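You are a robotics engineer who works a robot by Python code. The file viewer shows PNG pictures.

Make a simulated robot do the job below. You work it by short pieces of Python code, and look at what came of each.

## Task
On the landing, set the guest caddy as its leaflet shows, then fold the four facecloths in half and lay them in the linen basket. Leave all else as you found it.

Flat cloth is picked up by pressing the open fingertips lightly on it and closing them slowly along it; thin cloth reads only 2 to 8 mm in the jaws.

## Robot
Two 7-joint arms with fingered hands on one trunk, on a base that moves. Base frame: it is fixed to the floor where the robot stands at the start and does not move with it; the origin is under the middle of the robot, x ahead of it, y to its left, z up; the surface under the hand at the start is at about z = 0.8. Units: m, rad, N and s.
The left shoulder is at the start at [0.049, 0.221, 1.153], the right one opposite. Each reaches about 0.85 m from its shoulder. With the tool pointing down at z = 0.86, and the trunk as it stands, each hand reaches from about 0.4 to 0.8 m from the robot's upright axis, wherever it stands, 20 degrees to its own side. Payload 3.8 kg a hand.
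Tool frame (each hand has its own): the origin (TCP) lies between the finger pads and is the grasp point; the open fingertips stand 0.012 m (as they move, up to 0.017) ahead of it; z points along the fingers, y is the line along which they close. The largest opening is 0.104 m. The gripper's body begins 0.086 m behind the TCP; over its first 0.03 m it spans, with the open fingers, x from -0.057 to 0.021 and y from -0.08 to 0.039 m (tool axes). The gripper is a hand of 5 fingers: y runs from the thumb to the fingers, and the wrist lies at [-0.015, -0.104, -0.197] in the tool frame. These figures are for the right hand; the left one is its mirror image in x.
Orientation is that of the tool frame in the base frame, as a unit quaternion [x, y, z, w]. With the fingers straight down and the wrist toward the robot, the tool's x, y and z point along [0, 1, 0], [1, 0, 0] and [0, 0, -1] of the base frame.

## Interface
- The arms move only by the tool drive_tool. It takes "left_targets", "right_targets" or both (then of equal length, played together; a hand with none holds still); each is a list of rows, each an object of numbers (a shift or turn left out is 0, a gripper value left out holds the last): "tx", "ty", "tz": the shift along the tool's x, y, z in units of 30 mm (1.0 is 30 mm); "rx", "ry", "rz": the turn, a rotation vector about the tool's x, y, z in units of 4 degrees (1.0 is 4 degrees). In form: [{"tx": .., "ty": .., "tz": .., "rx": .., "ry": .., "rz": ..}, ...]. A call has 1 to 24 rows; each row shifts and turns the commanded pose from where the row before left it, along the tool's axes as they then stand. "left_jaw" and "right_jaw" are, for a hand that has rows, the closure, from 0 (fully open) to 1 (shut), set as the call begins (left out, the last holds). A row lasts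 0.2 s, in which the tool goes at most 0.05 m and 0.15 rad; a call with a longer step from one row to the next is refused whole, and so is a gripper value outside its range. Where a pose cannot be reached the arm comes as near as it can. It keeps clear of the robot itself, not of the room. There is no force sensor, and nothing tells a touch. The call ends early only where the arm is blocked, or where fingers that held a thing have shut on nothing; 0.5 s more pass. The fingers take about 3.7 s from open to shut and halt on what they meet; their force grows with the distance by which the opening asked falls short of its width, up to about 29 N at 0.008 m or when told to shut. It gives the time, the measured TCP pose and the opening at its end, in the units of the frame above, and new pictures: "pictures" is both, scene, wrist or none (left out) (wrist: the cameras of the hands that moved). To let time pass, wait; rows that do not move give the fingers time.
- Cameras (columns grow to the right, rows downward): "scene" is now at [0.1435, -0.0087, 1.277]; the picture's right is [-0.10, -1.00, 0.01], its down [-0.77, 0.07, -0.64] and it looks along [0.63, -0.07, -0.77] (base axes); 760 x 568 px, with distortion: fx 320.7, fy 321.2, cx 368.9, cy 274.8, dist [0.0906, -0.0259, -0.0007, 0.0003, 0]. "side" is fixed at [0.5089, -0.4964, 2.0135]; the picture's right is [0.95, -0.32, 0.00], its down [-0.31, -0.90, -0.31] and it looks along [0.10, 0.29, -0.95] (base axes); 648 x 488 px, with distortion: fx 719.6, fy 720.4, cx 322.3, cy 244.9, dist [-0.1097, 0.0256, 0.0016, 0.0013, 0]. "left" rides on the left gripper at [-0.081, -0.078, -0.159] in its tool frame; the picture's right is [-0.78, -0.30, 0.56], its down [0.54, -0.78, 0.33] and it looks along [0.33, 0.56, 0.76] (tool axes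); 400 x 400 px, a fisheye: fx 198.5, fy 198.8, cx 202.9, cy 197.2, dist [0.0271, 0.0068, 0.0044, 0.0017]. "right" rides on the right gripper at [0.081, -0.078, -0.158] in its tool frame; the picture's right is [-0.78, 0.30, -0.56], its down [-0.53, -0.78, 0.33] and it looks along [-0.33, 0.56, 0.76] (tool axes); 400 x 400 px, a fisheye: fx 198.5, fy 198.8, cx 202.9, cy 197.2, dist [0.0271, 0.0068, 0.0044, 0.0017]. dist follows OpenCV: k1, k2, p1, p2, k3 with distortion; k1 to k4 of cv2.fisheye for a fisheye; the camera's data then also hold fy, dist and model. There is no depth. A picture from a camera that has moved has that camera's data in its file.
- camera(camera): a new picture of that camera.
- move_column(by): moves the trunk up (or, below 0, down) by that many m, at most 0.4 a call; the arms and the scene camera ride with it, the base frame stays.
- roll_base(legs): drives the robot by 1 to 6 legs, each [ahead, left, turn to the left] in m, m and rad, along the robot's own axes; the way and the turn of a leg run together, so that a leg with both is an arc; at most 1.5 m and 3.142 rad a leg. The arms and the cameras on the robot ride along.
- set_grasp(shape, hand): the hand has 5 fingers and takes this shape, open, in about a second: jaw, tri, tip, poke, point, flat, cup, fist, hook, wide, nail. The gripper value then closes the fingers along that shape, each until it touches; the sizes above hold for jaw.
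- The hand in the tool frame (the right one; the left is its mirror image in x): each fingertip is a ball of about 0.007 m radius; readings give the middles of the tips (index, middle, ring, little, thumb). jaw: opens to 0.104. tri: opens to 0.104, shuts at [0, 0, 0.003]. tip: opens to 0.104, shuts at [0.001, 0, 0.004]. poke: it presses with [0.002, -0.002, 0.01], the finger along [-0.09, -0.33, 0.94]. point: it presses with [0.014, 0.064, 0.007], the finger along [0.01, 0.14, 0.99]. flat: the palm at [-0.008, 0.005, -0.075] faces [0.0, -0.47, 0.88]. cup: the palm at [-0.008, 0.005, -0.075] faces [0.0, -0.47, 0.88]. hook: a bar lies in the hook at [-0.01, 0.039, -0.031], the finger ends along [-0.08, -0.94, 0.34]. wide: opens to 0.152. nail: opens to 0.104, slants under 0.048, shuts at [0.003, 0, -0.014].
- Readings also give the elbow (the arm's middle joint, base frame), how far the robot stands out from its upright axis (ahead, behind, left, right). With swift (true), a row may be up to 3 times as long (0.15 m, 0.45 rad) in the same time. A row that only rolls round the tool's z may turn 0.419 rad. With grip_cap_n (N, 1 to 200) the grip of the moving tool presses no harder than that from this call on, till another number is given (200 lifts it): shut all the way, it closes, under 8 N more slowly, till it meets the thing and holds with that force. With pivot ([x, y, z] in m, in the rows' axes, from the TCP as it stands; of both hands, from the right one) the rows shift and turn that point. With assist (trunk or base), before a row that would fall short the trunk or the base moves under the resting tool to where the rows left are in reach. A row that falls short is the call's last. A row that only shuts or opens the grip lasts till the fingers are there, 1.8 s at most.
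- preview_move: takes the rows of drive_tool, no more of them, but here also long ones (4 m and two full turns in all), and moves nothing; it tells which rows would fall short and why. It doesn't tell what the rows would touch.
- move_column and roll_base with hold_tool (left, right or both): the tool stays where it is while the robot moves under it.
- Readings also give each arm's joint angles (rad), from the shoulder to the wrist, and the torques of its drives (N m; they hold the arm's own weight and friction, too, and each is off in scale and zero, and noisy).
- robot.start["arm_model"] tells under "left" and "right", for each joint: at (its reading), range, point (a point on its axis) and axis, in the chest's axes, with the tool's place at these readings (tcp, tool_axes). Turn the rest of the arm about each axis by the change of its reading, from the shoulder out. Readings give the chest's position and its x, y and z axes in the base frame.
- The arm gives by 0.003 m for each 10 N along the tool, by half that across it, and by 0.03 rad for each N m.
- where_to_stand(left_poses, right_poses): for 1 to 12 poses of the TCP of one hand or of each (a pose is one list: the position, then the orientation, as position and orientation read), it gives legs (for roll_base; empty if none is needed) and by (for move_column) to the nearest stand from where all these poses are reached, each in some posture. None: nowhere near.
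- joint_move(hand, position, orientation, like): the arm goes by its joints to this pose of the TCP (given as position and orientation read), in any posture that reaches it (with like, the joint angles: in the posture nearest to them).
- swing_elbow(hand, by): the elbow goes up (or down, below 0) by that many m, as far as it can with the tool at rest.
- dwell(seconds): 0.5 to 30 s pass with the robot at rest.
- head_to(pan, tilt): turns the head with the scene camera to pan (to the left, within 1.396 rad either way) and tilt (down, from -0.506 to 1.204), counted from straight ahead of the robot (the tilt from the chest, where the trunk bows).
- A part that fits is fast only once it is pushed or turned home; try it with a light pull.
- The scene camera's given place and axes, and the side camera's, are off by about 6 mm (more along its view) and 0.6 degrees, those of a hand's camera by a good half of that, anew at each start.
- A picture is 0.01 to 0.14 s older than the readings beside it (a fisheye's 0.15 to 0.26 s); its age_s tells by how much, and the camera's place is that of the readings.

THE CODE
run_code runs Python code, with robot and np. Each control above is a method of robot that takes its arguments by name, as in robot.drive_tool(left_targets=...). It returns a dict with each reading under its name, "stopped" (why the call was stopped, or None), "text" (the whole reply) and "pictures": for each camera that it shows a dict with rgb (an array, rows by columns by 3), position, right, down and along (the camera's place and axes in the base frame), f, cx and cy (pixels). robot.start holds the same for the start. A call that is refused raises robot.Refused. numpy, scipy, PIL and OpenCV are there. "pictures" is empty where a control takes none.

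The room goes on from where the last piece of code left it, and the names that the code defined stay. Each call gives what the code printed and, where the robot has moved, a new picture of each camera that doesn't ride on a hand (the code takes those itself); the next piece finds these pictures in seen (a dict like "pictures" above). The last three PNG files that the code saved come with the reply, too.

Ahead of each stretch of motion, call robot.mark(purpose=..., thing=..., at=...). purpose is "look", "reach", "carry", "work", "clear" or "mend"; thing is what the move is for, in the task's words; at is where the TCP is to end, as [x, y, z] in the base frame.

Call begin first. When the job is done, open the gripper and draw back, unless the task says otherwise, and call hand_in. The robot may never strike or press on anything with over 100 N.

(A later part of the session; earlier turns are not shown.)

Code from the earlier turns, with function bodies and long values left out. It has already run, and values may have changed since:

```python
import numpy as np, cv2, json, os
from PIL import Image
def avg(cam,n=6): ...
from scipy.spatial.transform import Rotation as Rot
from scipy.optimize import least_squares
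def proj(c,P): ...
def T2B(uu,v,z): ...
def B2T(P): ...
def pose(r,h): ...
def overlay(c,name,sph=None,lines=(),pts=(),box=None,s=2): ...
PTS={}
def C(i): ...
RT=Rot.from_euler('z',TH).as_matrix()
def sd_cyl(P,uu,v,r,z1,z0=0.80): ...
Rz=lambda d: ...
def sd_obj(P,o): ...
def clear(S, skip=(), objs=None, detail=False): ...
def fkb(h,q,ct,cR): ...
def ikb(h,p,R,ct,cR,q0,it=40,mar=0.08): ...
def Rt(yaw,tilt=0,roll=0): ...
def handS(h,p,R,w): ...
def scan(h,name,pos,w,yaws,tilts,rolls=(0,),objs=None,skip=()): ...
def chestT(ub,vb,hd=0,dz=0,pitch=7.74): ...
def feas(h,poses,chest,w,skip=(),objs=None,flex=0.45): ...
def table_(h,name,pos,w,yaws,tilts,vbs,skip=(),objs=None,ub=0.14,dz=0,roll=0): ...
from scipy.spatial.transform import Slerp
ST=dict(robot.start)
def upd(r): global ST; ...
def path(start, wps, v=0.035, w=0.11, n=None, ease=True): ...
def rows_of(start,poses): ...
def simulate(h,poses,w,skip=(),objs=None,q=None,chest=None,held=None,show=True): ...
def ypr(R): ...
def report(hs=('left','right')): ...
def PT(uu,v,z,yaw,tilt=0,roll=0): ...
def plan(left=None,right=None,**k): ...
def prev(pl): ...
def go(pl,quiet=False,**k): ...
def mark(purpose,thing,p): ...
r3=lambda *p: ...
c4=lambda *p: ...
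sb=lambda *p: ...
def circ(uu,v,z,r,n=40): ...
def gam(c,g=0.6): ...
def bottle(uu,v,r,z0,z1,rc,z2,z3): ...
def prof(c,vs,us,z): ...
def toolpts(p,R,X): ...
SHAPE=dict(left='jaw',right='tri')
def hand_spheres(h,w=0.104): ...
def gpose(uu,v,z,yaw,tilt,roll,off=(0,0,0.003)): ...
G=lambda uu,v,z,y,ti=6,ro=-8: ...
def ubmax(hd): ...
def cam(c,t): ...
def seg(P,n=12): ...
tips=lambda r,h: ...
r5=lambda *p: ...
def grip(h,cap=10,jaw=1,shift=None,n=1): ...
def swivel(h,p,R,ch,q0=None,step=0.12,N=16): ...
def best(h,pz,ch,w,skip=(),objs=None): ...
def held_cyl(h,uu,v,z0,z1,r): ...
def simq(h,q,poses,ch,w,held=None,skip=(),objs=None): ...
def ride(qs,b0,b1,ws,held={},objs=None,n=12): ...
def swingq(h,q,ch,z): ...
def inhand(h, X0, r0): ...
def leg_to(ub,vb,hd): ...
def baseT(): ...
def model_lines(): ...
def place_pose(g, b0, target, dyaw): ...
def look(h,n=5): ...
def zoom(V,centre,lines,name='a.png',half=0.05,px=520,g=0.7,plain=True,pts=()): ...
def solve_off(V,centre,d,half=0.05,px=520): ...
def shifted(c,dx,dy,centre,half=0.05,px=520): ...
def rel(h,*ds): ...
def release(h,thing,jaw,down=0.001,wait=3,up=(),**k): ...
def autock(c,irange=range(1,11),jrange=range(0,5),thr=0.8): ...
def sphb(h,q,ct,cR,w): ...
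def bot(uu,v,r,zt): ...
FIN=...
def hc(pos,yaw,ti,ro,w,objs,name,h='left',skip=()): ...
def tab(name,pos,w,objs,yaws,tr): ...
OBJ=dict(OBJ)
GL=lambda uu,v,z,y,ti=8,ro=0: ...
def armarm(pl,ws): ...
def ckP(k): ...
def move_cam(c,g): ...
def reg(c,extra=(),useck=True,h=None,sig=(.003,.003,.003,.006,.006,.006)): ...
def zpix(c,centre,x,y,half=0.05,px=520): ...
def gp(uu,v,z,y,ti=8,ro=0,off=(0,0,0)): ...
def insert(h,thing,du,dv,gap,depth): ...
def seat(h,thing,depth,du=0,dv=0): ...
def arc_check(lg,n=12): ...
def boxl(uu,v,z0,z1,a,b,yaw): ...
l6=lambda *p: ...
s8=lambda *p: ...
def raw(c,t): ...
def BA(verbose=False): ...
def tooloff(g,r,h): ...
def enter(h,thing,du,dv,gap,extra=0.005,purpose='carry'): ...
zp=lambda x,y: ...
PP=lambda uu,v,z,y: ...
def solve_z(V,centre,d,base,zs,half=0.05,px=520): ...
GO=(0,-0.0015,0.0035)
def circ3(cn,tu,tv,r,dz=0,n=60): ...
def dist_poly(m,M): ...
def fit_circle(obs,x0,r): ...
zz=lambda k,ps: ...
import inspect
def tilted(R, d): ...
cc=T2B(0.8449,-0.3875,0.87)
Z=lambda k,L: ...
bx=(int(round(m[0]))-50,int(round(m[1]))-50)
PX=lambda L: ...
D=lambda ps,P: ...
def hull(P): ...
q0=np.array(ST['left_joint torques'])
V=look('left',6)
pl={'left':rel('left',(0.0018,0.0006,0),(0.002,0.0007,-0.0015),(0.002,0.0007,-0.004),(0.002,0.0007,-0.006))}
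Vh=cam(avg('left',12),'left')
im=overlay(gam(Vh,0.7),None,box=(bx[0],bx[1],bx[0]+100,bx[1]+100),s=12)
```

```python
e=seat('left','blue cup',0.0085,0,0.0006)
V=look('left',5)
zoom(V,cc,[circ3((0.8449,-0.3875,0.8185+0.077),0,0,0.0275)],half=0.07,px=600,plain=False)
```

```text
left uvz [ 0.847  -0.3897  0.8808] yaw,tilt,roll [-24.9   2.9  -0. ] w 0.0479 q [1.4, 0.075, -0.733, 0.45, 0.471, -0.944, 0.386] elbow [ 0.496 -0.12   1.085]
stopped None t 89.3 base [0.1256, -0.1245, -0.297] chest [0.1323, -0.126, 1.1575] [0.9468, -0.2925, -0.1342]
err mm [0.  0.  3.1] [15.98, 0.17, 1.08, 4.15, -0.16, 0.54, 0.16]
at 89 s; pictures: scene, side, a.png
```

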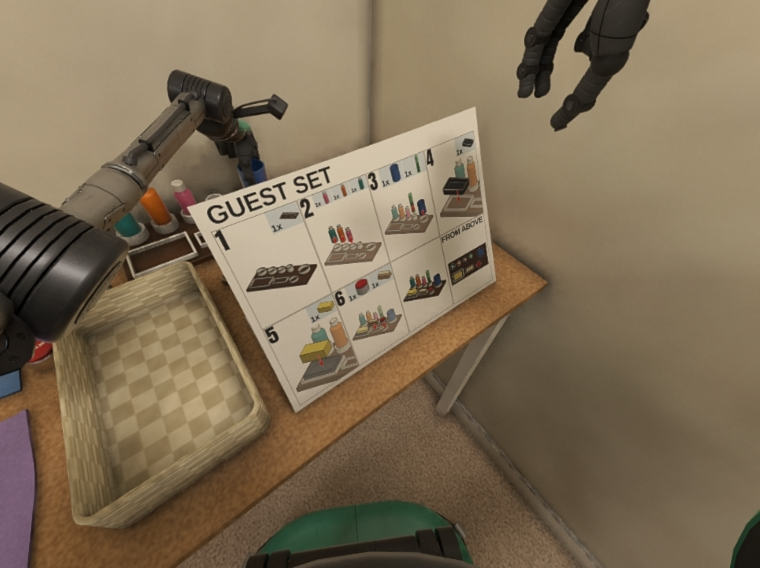

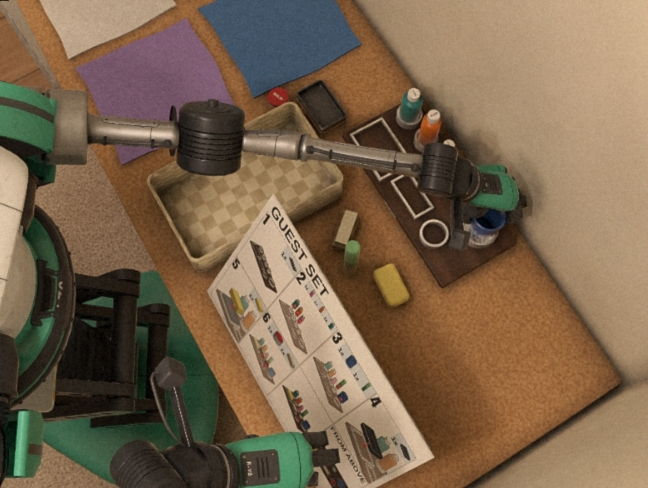

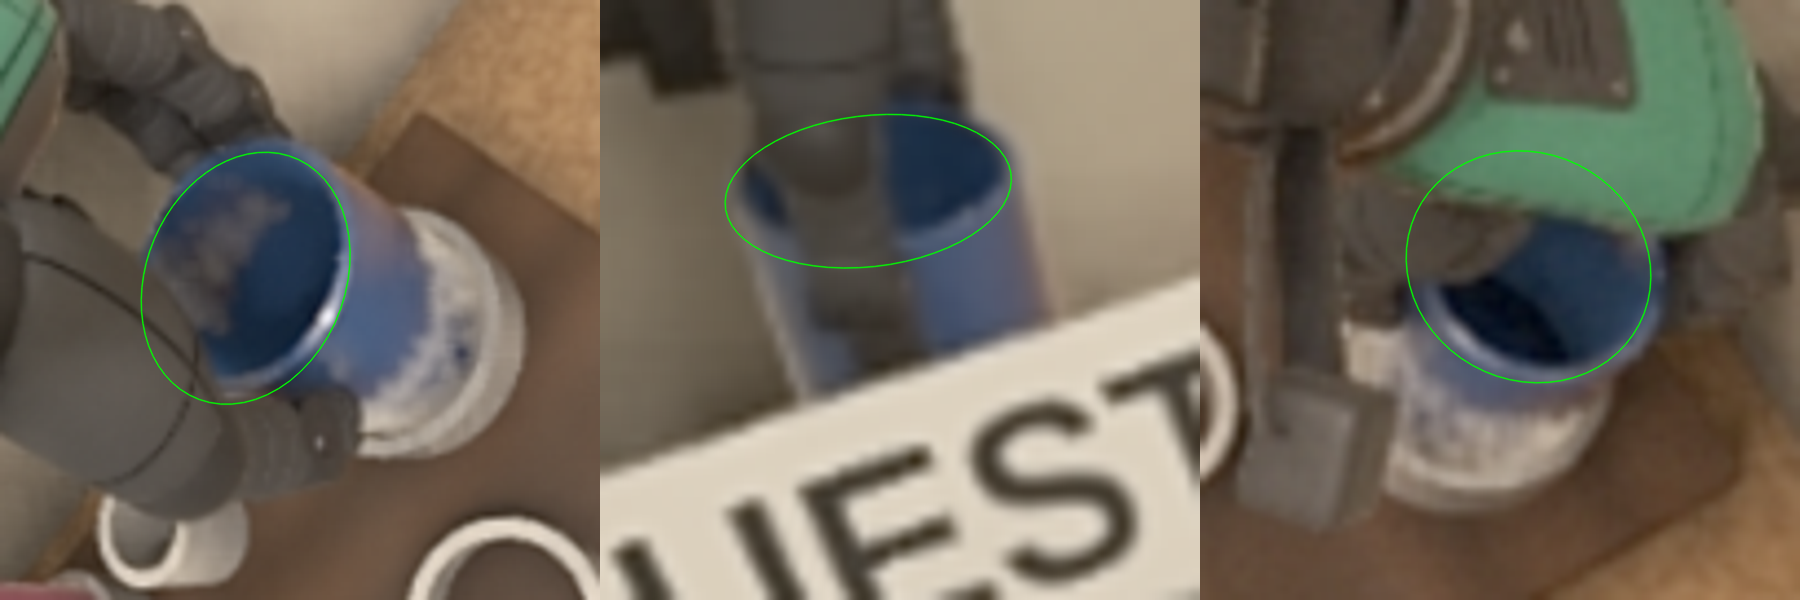

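```python
print(OBJ.keys()); print(OBJ['tube'] if 'tube' in OBJ else None, FIN.get('tube'), SHAPE, GO)
p,R=pose(ST,'left')
TU=(0.6162,-0.3252)
for yw,ti in ((-110,3),(-100,3),(-90,3),(-110,0),(-120,3)):
    gT=gp(TU[0],TU[1],0.911,yw,ti,0,off=(0.001,0.001,0.004))
    W=[(p+RT@np.array((0,0,0.04)),R),PT(0.80,-0.37,0.965,-42,4),PT(0.69,-0.335,0.985,yw*0.8,ti),(gT[0]+np.array((0,0,0.04)),gT[1]),gT]
    P=path((p,R),W); print(yw,ti); q=simulate('left',P[3:],0.05,skip=('cup','tube'))
    gP=place_pose(gT,T2B(TU[0],TU[1],0.80),(0.8597,-0.2993,0.815),-22-yw)
    P2=path(gT,[(gT[0]+np.array((0,0,0.06)),gT[1]),PT(0.74,-0.31,0.985,(yw-22)/2,ti),(gP[0]+np.array((0,0,0.04)),gP[1]),gP]); simulate('left',P2,0.022,skip=('tube',),q=q)
```

```text
dict_keys(['teal', 'orange', 'pink', 'green', 'cup', 'balm', 'dish', 'soap', 'brush'])
None None {'left': 'tri', 'right': 'tri'} (0, -0.0015, 0.0035)
-110 3
left n 15 worst [((0.0103, 'green', 19), 13, 1.7924657014159995e-16), ((0.0103, 'green', 19), 14, 1.870263324960771e-16), ((0.0179, 'green', 19), 12, 2.8599804308017635e-16)] maxerr 0.0000 
   q [ 0.95  0.51 -0.57  1.52  1.35 -1.51 -0.8 ] elbow [0.49  0.028 0.99 ] reach 0.491
left n 19 worst [((-0.0037, 'green', 19), 0, 3.9653394504553905e-16), ((0.0157, 'wallB', 7), 16, 3.1818775991189894e-16), ((0.0157, 'wallB', 7), 17, 2.3839106895248493e-16)] maxerr 0.0000 
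   q [ 1.26  0.37 -0.66  0.93  0.5  -1.18  0.41] elbow [ 0.517 -0.033  1.053] reach 0.581
-100 3
left n 14 worst [((-0.0076, 'leaflet', 37), 13, 3.4970483815170103e-16), ((-0.0012, 'leaflet', 37), 12, 3.359106225374344e-16), ((0.0172, 'green', 19), 11, 2.2975161860258e-16)] maxerr 0.0000 
   q [ 0.9   0.55 -0.57  1.62  1.27 -1.43 -0.61] elbow [0.485 0.042 0.984] reach 0.472
left n 18 worst [((-0.0036, 'green', 19), 0, 1.4268480452350078e-16), ((0.0159, 'wallB', 7), 15, 3.627024129262036e-16), ((0.0159, 'wallB', 7), 16, 4.626986699329773e-16)] maxerr 0.0000 
   q [ 1.26  0.37 -0.65  0.93  0.5  -1.19  0.41] elbow [ 0.516 -0.033  1.053] reach 0.581
-90 3
left n 12 worst [((-0.0215, 'leaflet', 37), 11, 5.600742255876787e-16), ((-0.0107, 'leaflet', 37), 10, 1.596694577322778e-16), ((0.0151, 'leaflet', 37), 9, 4.894698968247111e-16)] maxerr 0.0000 
   q [ 0.86  0.58 -0.57  1.71  1.17 -1.37 -0.4 ] elbow [0.481 0.054 0.98 ] reach 0.453
left n 16 worst [((-0.0055, 'leaflet', 37), 0, 1.9645051258736205e-16), ((0.0161, 'wallB', 7), 13, 4.836176179663569e-16), ((0.0161, 'wallB', 7), 14, 2.1743434599049703e-16)] maxerr 0.0000 
   q [ 1.25  0.36 -0.65  0.94  0.5  -1.19  0.41] elbow [ 0.516 -0.034  1.052] reach 0.580
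-110 0
left n 15 worst [((0.0077, 'leaflet', 37), 14, 4.617347471296458e-16), ((0.0102, 'green', 19), 13, 4.3560269208139064e-16), ((0.0191, 'green', 19), 12, 6.891704921620057e-16)] maxerr 0.0000 
   q [ 0.98  0.5  -0.6   1.51  1.32 -1.54 -0.77] elbow [0.493 0.022 0.994] reach 0.493
left n 19 worst [((-0.0038, 'green', 19), 0, 3.4128033718776716e-16), ((0.0141, 'wallB', 7), 16, 3.56778715084356e-16), ((0.0141, 'wallB', 7), 17, 3.522413903182473e-16)] maxerr 0.0000 
   q [ 1.31  0.34 -0.67  0.84  0.54 -1.2   0.37] elbow [ 0.519 -0.044  1.066] reach 0.591
-120 3
left n 17 worst [((0.0102, 'green', 19), 15, 4.865595244771222e-16), ((0.0102, 'green', 19), 16, 2.443001276281756e-16), ((0.0176, 'green', 19), 14, 4.722335299193693e-16)] maxerr 0.0000 
   q [ 1.    0.47 -0.58  1.41  1.41 -1.6  -0.98] elbow [0.495 0.012 0.998] reach 0.511
left n 21 worst [((-0.0038, 'green', 19), 0, 2.8794237395261544e-16), ((0.0156, 'wallB', 7), 18, 4.655341140666835e-16), ((0.0156, 'wallB', 7), 19, 3.569232426196134e-16)] maxerr 0.0000 
   q [ 1.26  0.37 -0.66  0.93  0.51 -1.18  0.41] elbow [ 0.517 -0.033  1.053] reach 0.581
at 89 s; pictures: none, as the robot has not moved
```

```python
p,R=pose(ST,'left')
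pc=p+np.array((0,0,-0.003))   # commanded pose lies 3 mm lower
gT=gp(TU[0],TU[1],0.912,-115,3,0,off=(0.001,0.001,0.004))
ds=[(0,0,0.002)]*4+[(0,0,0.012),(0,0,0.03),(-0.003,0.001,0.048)]
pl={'left':rel('left',*ds)}; mark('clear','blue cup',pl['left'][-1][0]); go(pl,left_jaw=0.33)
p,R=pose(ST,'left')
W=[PT(0.80,-0.37,0.962,-42,3),PT(0.69,-0.335,0.98,-92,3),(gT[0]+np.array((0,0,0.05)),gT[1]),(gT[0]+np.array((0,0,0.033)),gT[1])]
pl=plan(left=W,v=0.04,w=0.135); simulate('left',pl['left'],0.06,skip=()); prev(pl)
V=look('left',4); zoom(V,cc,[circ3((0.8449,-0.3875,0.8185+0.077),0,0,0.0275)],half=0.07,px=600,plain=False)
```

```text
left uvz [ 0.8442 -0.3881  0.9263] yaw,tilt,roll [-24.9   2.7   0. ] w 0.0686 q [1.412, 0.124, -0.717, 0.6, 0.469, -1.082, 0.403] elbow [ 0.504 -0.108  1.089]
stopped None t 91.2 base [0.1257, -0.1245, -0.297] chest [0.1333, -0.1263, 1.1574] [0.9466, -0.2925, -0.1353]
left n 15 worst [((0.019, 'green', 19), 14, 3.3432268374603414e-16), ((0.0271, 'green', 19), 13, 4.85189704001862e-16), ((0.0286, 'cup', 5), 0, 4.083482602942594e-16)] maxerr 0.0000 
   q [ 1.02  0.48 -0.55  1.48  1.4  -1.61 -0.84] elbow [0.5   0.015 1.004] reach 0.498
every row is in reach
at 91 s; pictures: scene, side, a.png
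```

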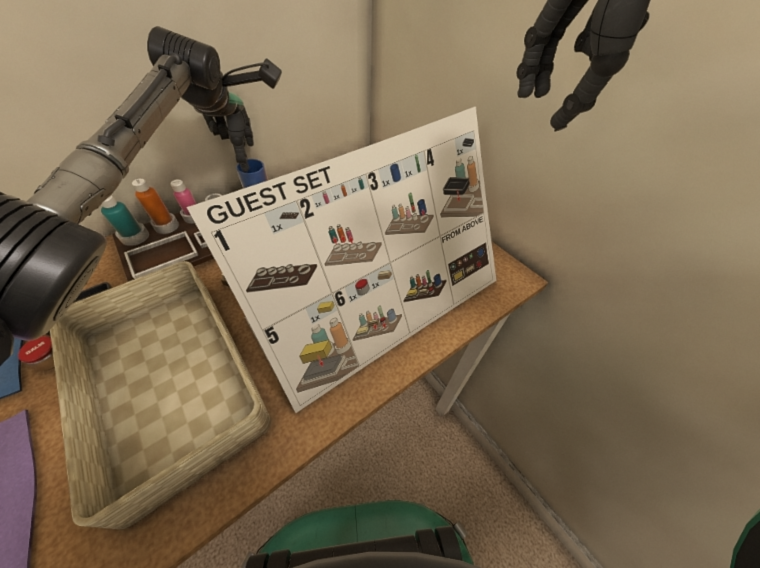

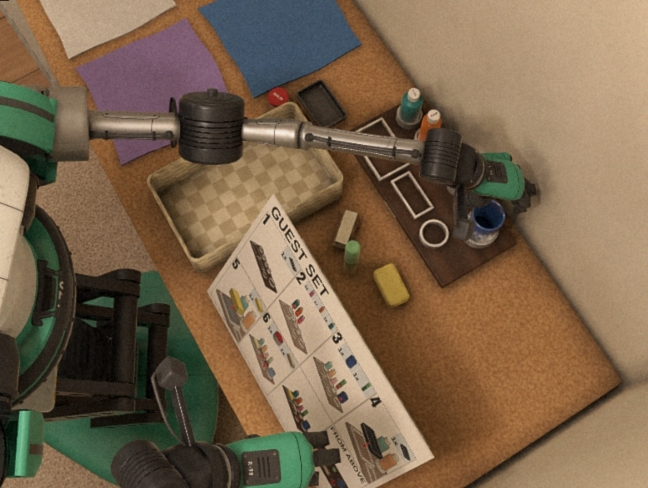

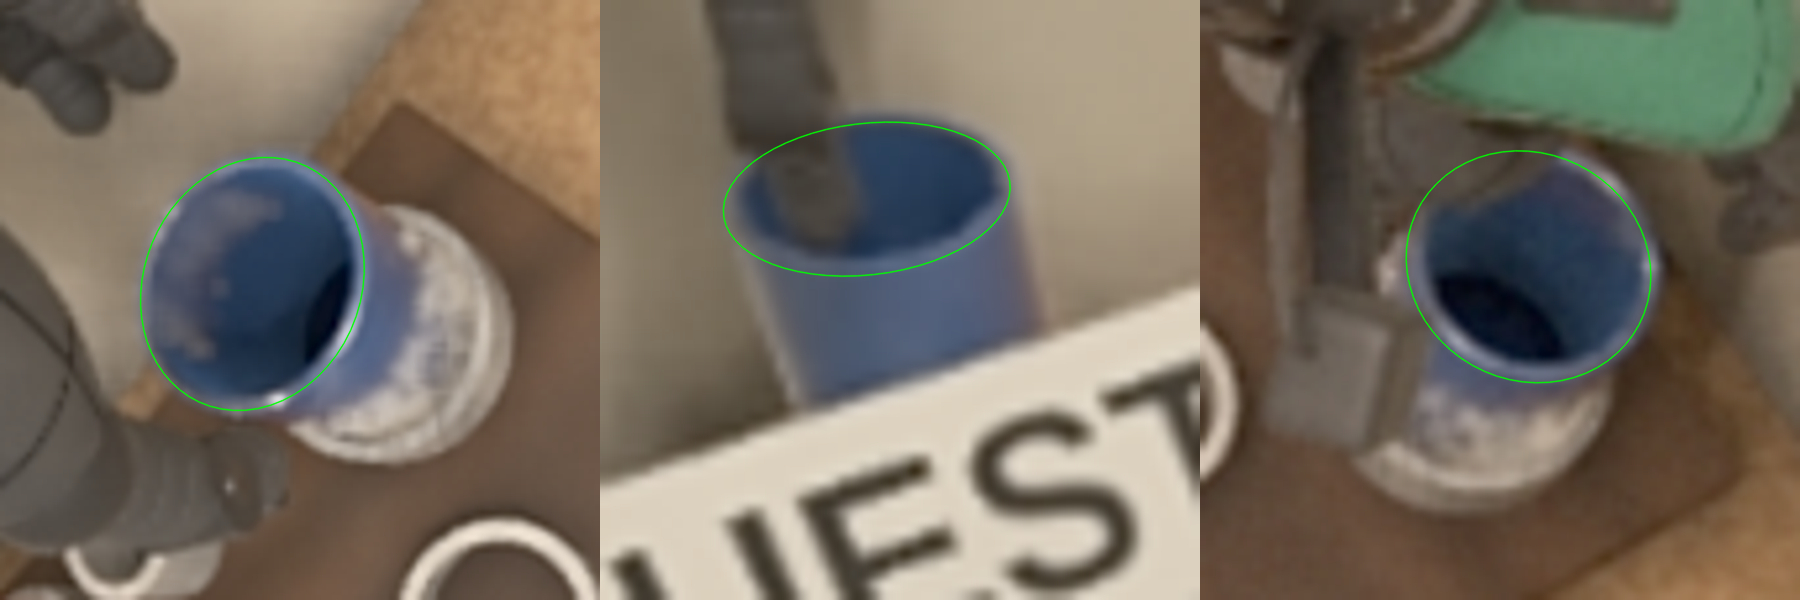

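```python
mark('reach','green tube',gT[0]); go(pl,left_jaw=0.52)
V=look('left',6)
tc=T2B(TU[0],TU[1],0.875)
TL=[circ(TU[0],TU[1],z,0.011) for z in (0.804,0.921)]
zoom({k:V[k] for k in ('hand','side')},tc,TL,half=0.075,px=700,pts=[T2B(TU[0],TU[1],0.927)]+list(tips(ST,'left')))
```

```text
left uvz [ 0.6154 -0.3269  0.9449] yaw,tilt,roll [-115.2    2.6   -0.2] w 0.0495 q [1.047, 0.501, -0.592, 1.478, 1.424, -1.592, -0.836] elbow [0.503 0.018 1.01 ]
stopped None t 94.7 base [0.1257, -0.1245, -0.297] chest [0.1333, -0.1262, 1.1572] [0.9466, -0.2925, -0.1354]
at 95 s; pictures: scene, side, a.png
```

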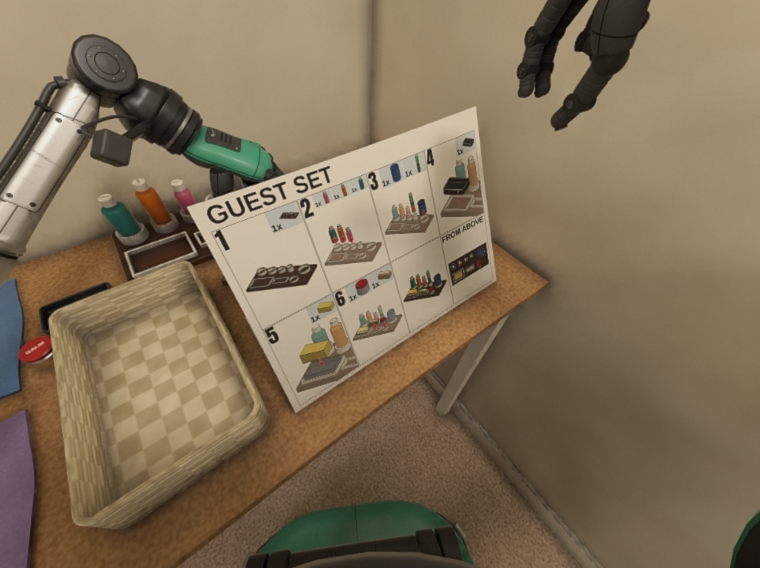

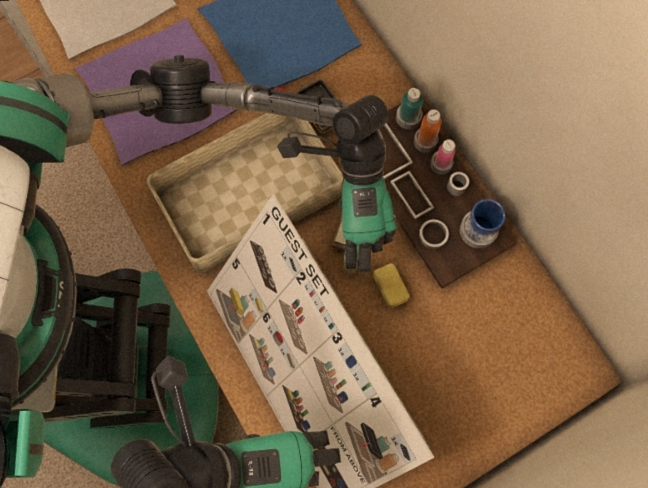

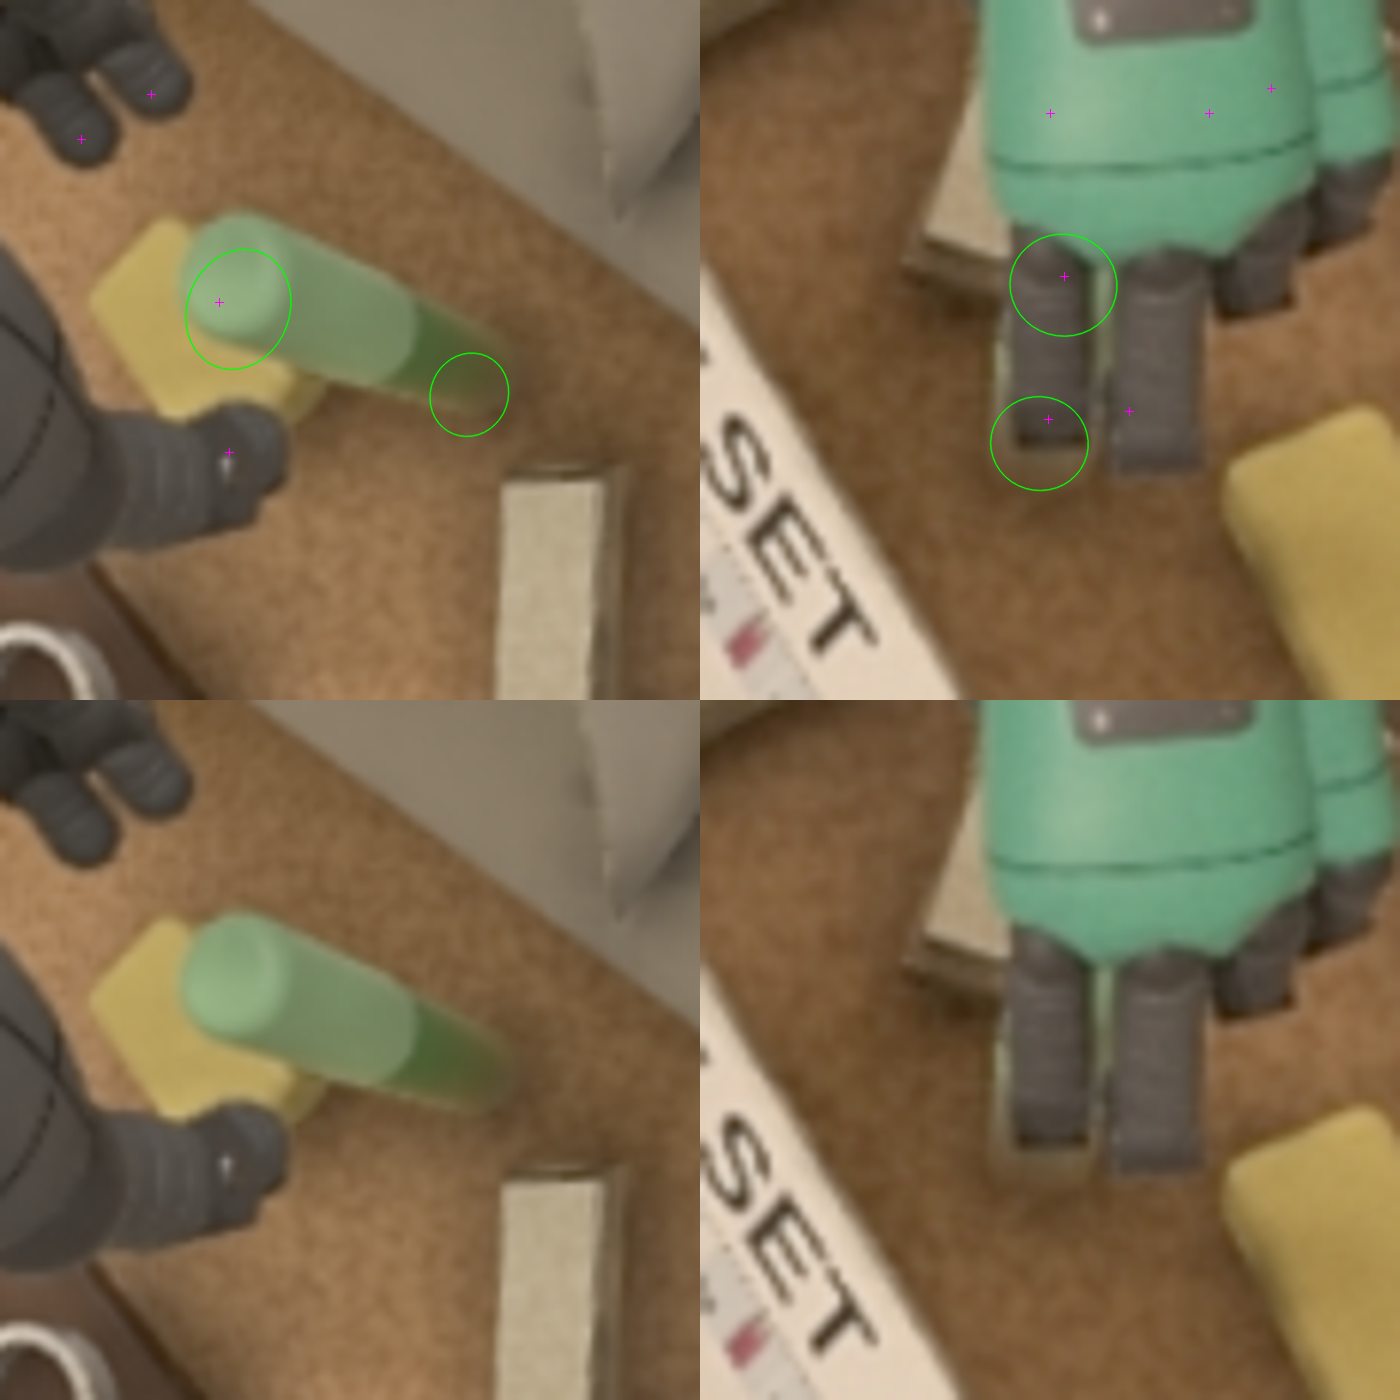

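```python
Vh=V['hand']; Z=lambda L:[zpix(Vh,tc,x,y,0.075,700) for x,y in L]
ps=Z([(181,290),(195,240),(235,213),(300,235),(400,287),(480,335),(512,368),(495,402),(460,410),(400,393),(330,378),(260,350),(197,325)])
def hull(c,P): 
    q=proj(c,P).astype(np.float32); h=cv2.convexHull(q)[:,0]; return np.vstack([h,h[:1]])
def tube_m(uu,v,z0,r,H=0.123): return np.vstack([circ(uu,v,z0,r),circ(uu,v,z0+H-0.003,r),circ(uu,v,z0+H,r-0.003)])
for z0 in (0.798,0.801,0.804):
    s=least_squares(lambda x:np.array([dist_poly(np.array(p),hull(Vh,tube_m(x[0],x[1],z0,x[2],x[3]))) for p in ps]),[TU[0]-0.004,TU[1]-0.002,0.011,0.123],x_scale=1e-3); print(z0,s.x,np.sqrt((s.fun**2).mean()))
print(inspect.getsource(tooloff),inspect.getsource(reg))
overlay(gam(Vh,0.7),'a.png',pts=[PTS[k] for k in PTS if np.shape(PTS[k])==(3,) and (PTS[k]-Vh['position'])@Vh['along']>0.05],s=3.5)
```

```text
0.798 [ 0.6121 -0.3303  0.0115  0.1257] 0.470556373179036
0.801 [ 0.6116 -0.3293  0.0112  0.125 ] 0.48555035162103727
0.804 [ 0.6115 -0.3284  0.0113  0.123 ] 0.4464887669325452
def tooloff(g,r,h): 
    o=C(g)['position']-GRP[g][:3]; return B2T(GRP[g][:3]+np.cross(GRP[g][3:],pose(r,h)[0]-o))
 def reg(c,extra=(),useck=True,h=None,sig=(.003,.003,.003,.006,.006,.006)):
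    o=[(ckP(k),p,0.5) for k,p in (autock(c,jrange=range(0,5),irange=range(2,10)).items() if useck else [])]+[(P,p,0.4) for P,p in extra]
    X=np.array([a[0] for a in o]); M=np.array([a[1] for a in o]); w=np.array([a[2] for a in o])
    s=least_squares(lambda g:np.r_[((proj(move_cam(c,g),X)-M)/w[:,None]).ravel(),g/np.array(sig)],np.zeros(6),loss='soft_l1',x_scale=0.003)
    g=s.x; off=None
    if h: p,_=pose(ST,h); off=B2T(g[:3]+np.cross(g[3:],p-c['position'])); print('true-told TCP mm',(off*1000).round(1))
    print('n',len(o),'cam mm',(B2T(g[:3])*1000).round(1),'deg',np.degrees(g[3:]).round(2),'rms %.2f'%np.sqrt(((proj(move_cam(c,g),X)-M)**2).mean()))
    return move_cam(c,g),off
at 95 s; pictures: a.png
```

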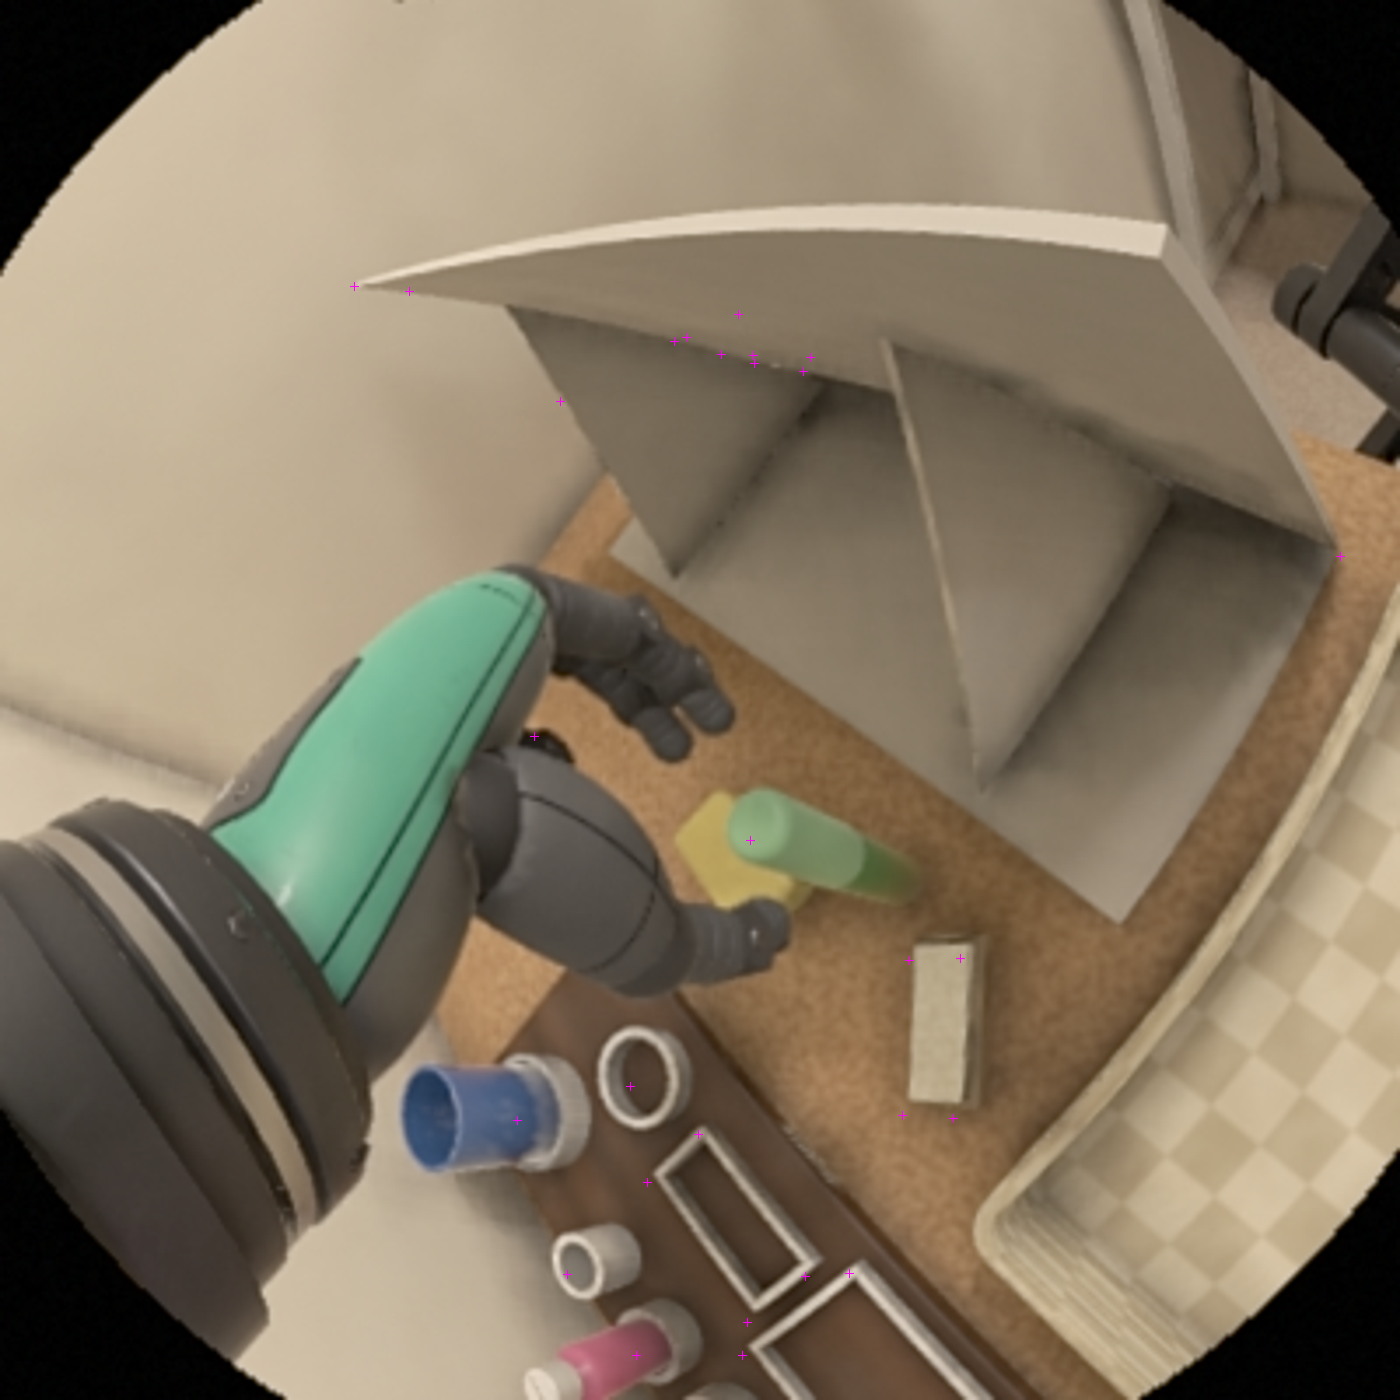

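```python
TUt=(0.6116,-0.3293)
gT=gp(TUt[0],TUt[1],0.905,-115,2.6,0)
p,R=pose(ST,'left')
pl=plan(left=[(gT[0]+np.array((0,0,0.022)),gT[1]),gT],v=0.014)
simulate('left',[(a+RT@np.array((0.005,0.003,0.002)),b) for a,b in pl['left']],0.05,skip=('green',))
mark('reach','green tube',gT[0]); go(pl)
grip('left',cap=10)
gG=pose(ST,'left'); bG=T2B(TUt[0],TUt[1],0.801)
V=look('left',5)
zoom({k:V[k] for k in ('hand','side')},tc,[circ(TUt[0],TUt[1],z,0.0112) for z in (0.801,0.923)],half=0.075,px=700,plain=False)
```

```text
left n 5 worst [((0.0238, 'leaflet', 37), 4, 3.2552580247175e-16), ((0.0243, 'leaflet', 37), 3, 3.163706077182859e-16), ((0.0265, 'leaflet', 37), 2, 2.867134784054404e-16)] maxerr 0.0000 
   q [ 0.99  0.5  -0.61  1.46  1.4  -1.54 -0.88] elbow [0.496 0.022 0.997] reach 0.501
left uvz [ 0.6113 -0.3311  0.9078] yaw,tilt,roll [-115.1    2.7    0.3] w 0.0495 q [0.981, 0.497, -0.607, 1.48, 1.393, -1.527, -0.876] elbow [0.495 0.022 0.995]
stopped None t 96.0 base [0.1257, -0.1245, -0.297] chest [0.1333, -0.1264, 1.1572] [0.9466, -0.2925, -0.1355]
left uvz [ 0.6111 -0.3312  0.9079] yaw,tilt,roll [-115.1    2.7    0.2] w 0.0162 q [0.981, 0.499, -0.607, 1.482, 1.393, -1.527, -0.874] elbow [0.495 0.022 0.995]
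stopped None t 98.2 base [0.1257, -0.1245, -0.297] chest [0.1333, -0.1264, 1.1572] [0.9466, -0.2925, -0.1355]
[[-0.0091, 0.014, 0.0039], [0.0085, 0.0147, 0.0039], [0.0243, -0.008, -0.0612], [0.035, -0.0076, -0.0675], [-0.0006, -0.0157, 0.003]]
at 98 s; pictures: scene, side, a.png
```

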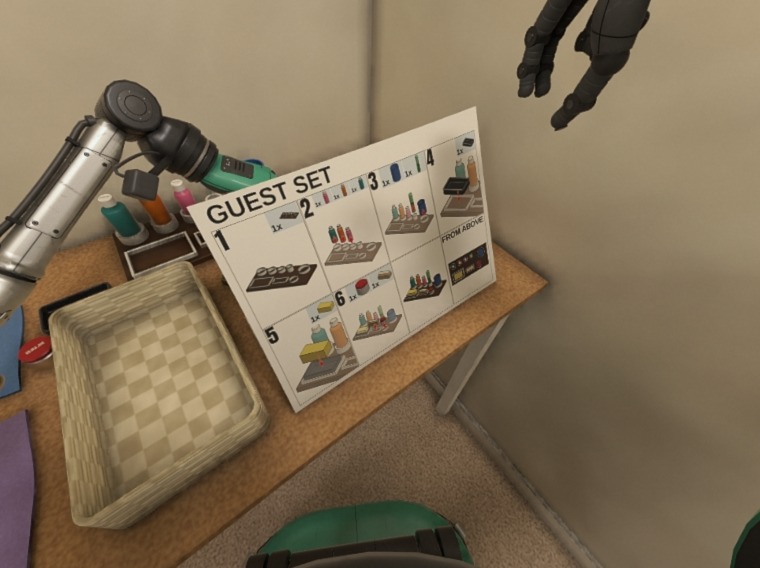

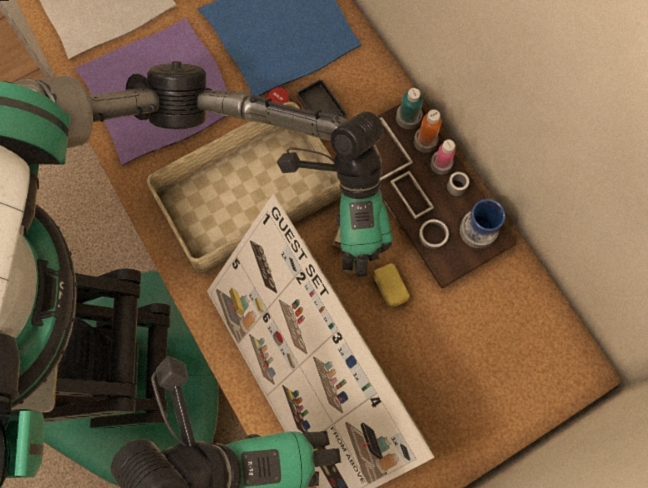

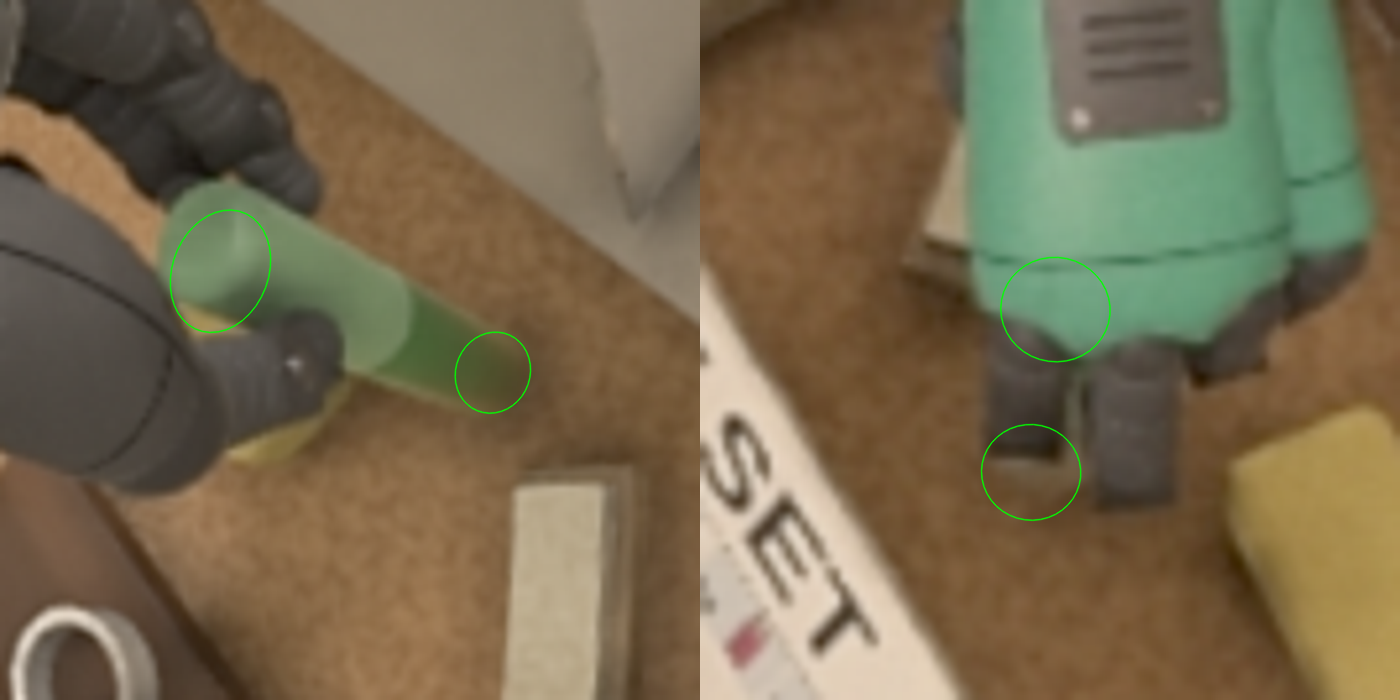

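```python
def upright(g,b0,topP,target,dyaw):
    ax=(topP-b0)/np.linalg.norm(topP-b0); rv=np.cross(ax,[0,0,1.]); Z=Rz(dyaw)@Rot.from_rotvec(rv/np.linalg.norm(rv)*np.arcsin(np.linalg.norm(rv))).as_matrix()
    print('lean deg %.1f'%np.degrees(np.arcsin(np.linalg.norm(rv)))); return T2B(*target)+Z@(g[0]-b0),Z@g[1]
topP=gG[0]+gG[1]@np.array((-0.0008,0.0008,0.0035))
gH=upright(gG,bG,topP,(0.8587,-0.3003,0.8457-0.004+0.010),80); print(B2T(gH[0]),ypr(gH[1]))
p,R=pose(ST,'left')
held=held_cyl('left',TUt[0],TUt[1],0.801,0.926,0.0112)
Rm=lambda f:Slerp([0,1],Rot.from_matrix([R,gH[1]]))(f).as_matrix()
W=[(p+RT@np.array((0.002,0,0.03)),R),(T2B(0.66,-0.326,0.972),Rm(0.2)),(T2B(0.76,-0.312,0.985),Rm(0.65)),(gH[0]+RT@np.array((-0.012,0,0.018)),Rm(0.98)),gH]
pl=plan(left=W,v=0.035,w=0.12); simulate('left',pl['left'][2:-1],0.0162,skip=('green',),held=held); prev(pl)
mark('carry','green tube',gH[0]); go(pl)
V=look('left',6); OBJ['green']=FIN['green']
TUB=[circ(TUt[0],TUt[1],0.801,0.0112)]
c4=T2B(0.8597,-0.2993,0.86)
zoom(V,c4,[circ(0.8597,-0.2993,0.8457,0.0135)]+[inhand('left',x,gG) for x in TUB],half=0.05,px=600)
```

```text
lean deg 1.6
[ 0.8583 -0.299   0.9586] [-35.1   4.3  -0.1]
left n 12 worst [((0.0141, 'ring_green', 58), 11, 6.917006664298362e-16), ((0.0241, 'ring_green', 58), 10, 3.264459847852649e-16), ((0.0353, 'ring_green', 58), 9, 3.5699911106211044e-16)] maxerr 0.0000 
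   q [ 1.28  0.44 -0.62  1.02  0.7  -1.21  0.14] elbow [ 0.524 -0.014  1.062] reach 0.570
every row is in reach
left uvz [ 0.8578 -0.2974  0.9583] yaw,tilt,roll [-35.1   4.1  -0. ] w 0.0168 q [1.274, 0.421, -0.606, 0.988, 0.681, -1.197, 0.133] elbow [ 0.523 -0.018  1.06 ]
stopped None t 101.7 base [0.1257, -0.1245, -0.297] chest [0.1334, -0.1263, 1.1572] [0.9466, -0.2925, -0.1355]
at 102 s; pictures: scene, side, a.png
```

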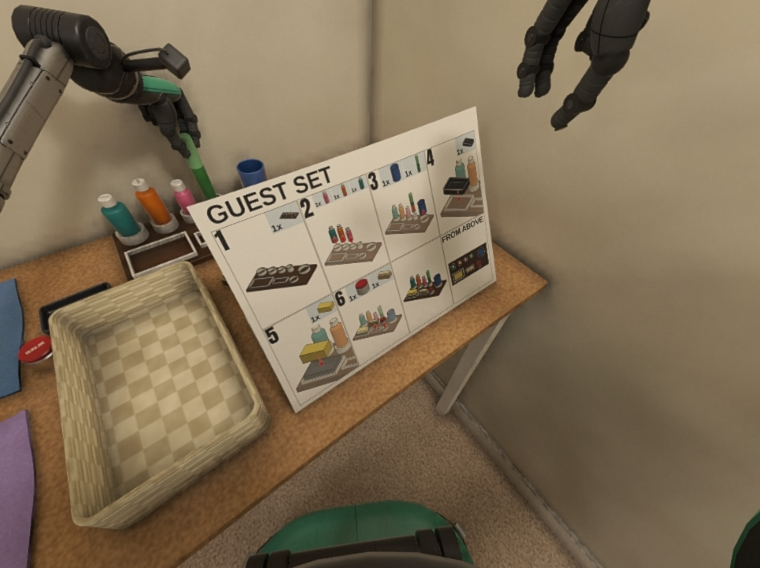

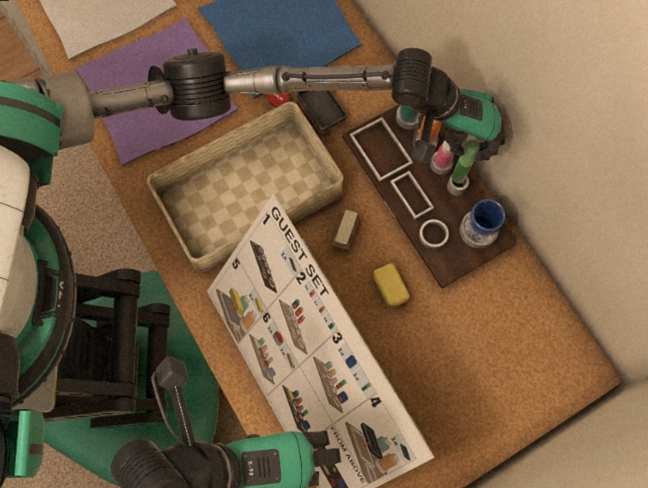

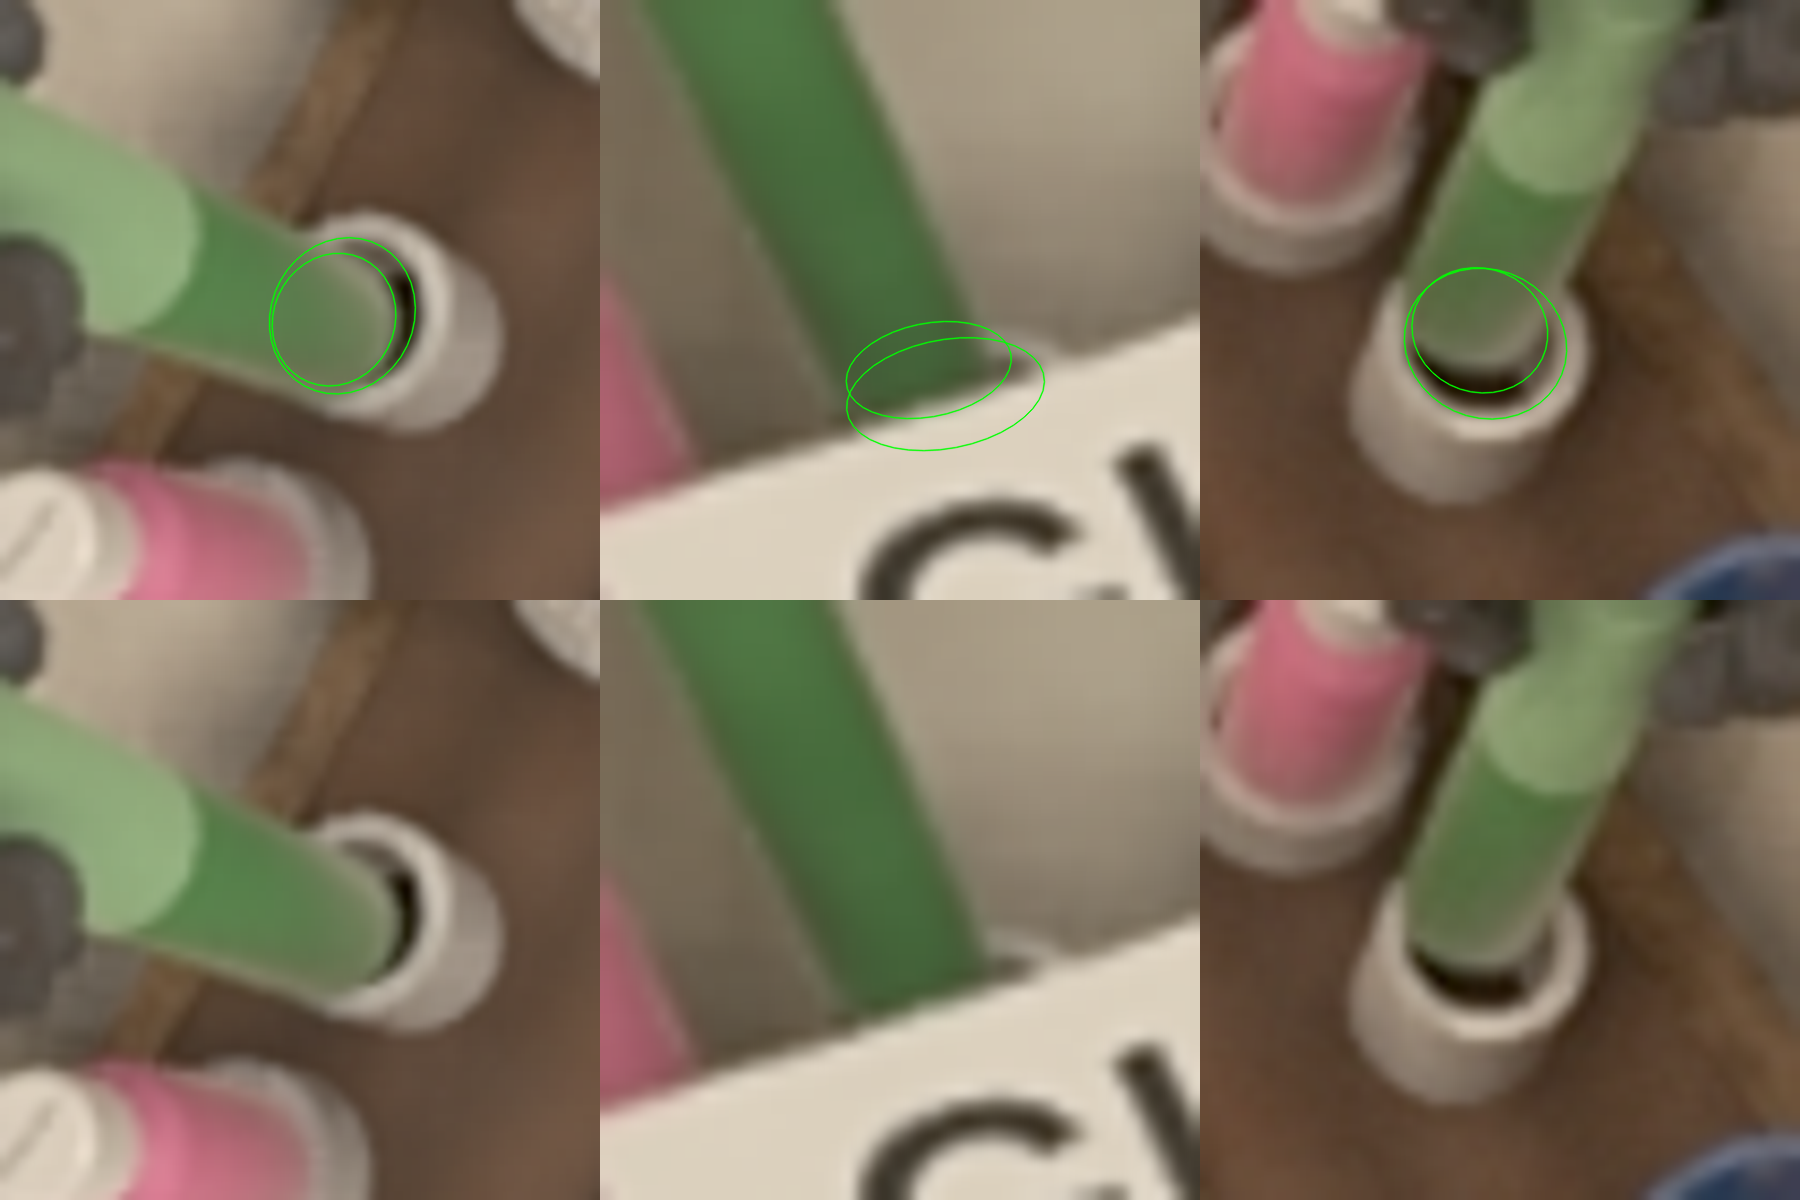

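```python
fb=B2T(inhand('left',[bG],gG)[0]); base_=fb-np.array((0.8597,-0.2993,0.8457)); print(base_)
solve_z(V,c4,dict(hand=(-9,16),side=(-3,-13)),base_,[0,2,4,6],0.05,600)
solve_off(V,c4,dict(hand=(-9,16),side=(-3,-13),scene=(-7,None)),0.05,600)
```

```text
[-0.0018  0.001   0.0057]
dz 0 foot-socket mm [-1.3  3.6  5.7] res [-1.  -3.6 -3.4 -0.9]
dz 2 foot-socket mm [-2.2  3.3  7.7] res [-0.9 -5.  -4.5 -1.7]
dz 4 foot-socket mm [-3.   2.9  9.7] res [-0.8 -6.4 -5.7 -2.5]
dz 6 foot-socket mm [-3.9  2.6 11.7] res [-0.7 -7.7 -6.8 -3.3]
offset mm (u,v,z) [ 3.5  3.1 -7.1] res px [ 1.2 -0.6  1.2  5.1 -5.1]
at 102 s; pictures: none, as the robot has not moved
```

```python
print(ST['left_joint torques'])
e=enter('left','green tube',0.0014,-0.0033,0.007,0.006)
V=look('left',5)
zoom(V,c4,[circ(0.8597,-0.2993,0.8457,0.0135)]+[inhand('left',x,gG) for x in TUB],half=0.06,px=600)
```

```text
[18.02, 1.9, 4.12, 4.63, -0.09, 0.92, 0.09]
left uvz [ 0.8594 -0.3005  0.945 ] yaw,tilt,roll [-35.1   4.1  -0. ] w 0.0168 q [1.262, 0.41, -0.611, 0.965, 0.672, -1.166, 0.129] elbow [ 0.521 -0.021  1.056]
stopped None t 103.3 base [0.1257, -0.1245, -0.297] chest [0.1334, -0.1263, 1.1572] [0.9466, -0.2925, -0.1355]
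err mm [ 0.3  0.2 -0.3] [[-0.0083, 0.0136, 0.0034], [0.0085, 0.0147, 0.0039], [0.0255, -0.0047, -0.0652], [0.0374, -0.0049, -0.0712], [0.0007, -0.0167, 0.0025]] [17.69, 1.31, 4.1, 4.99, -0.04, 0.87, 0.06]
at 103 s; pictures: scene, side, a.png
```

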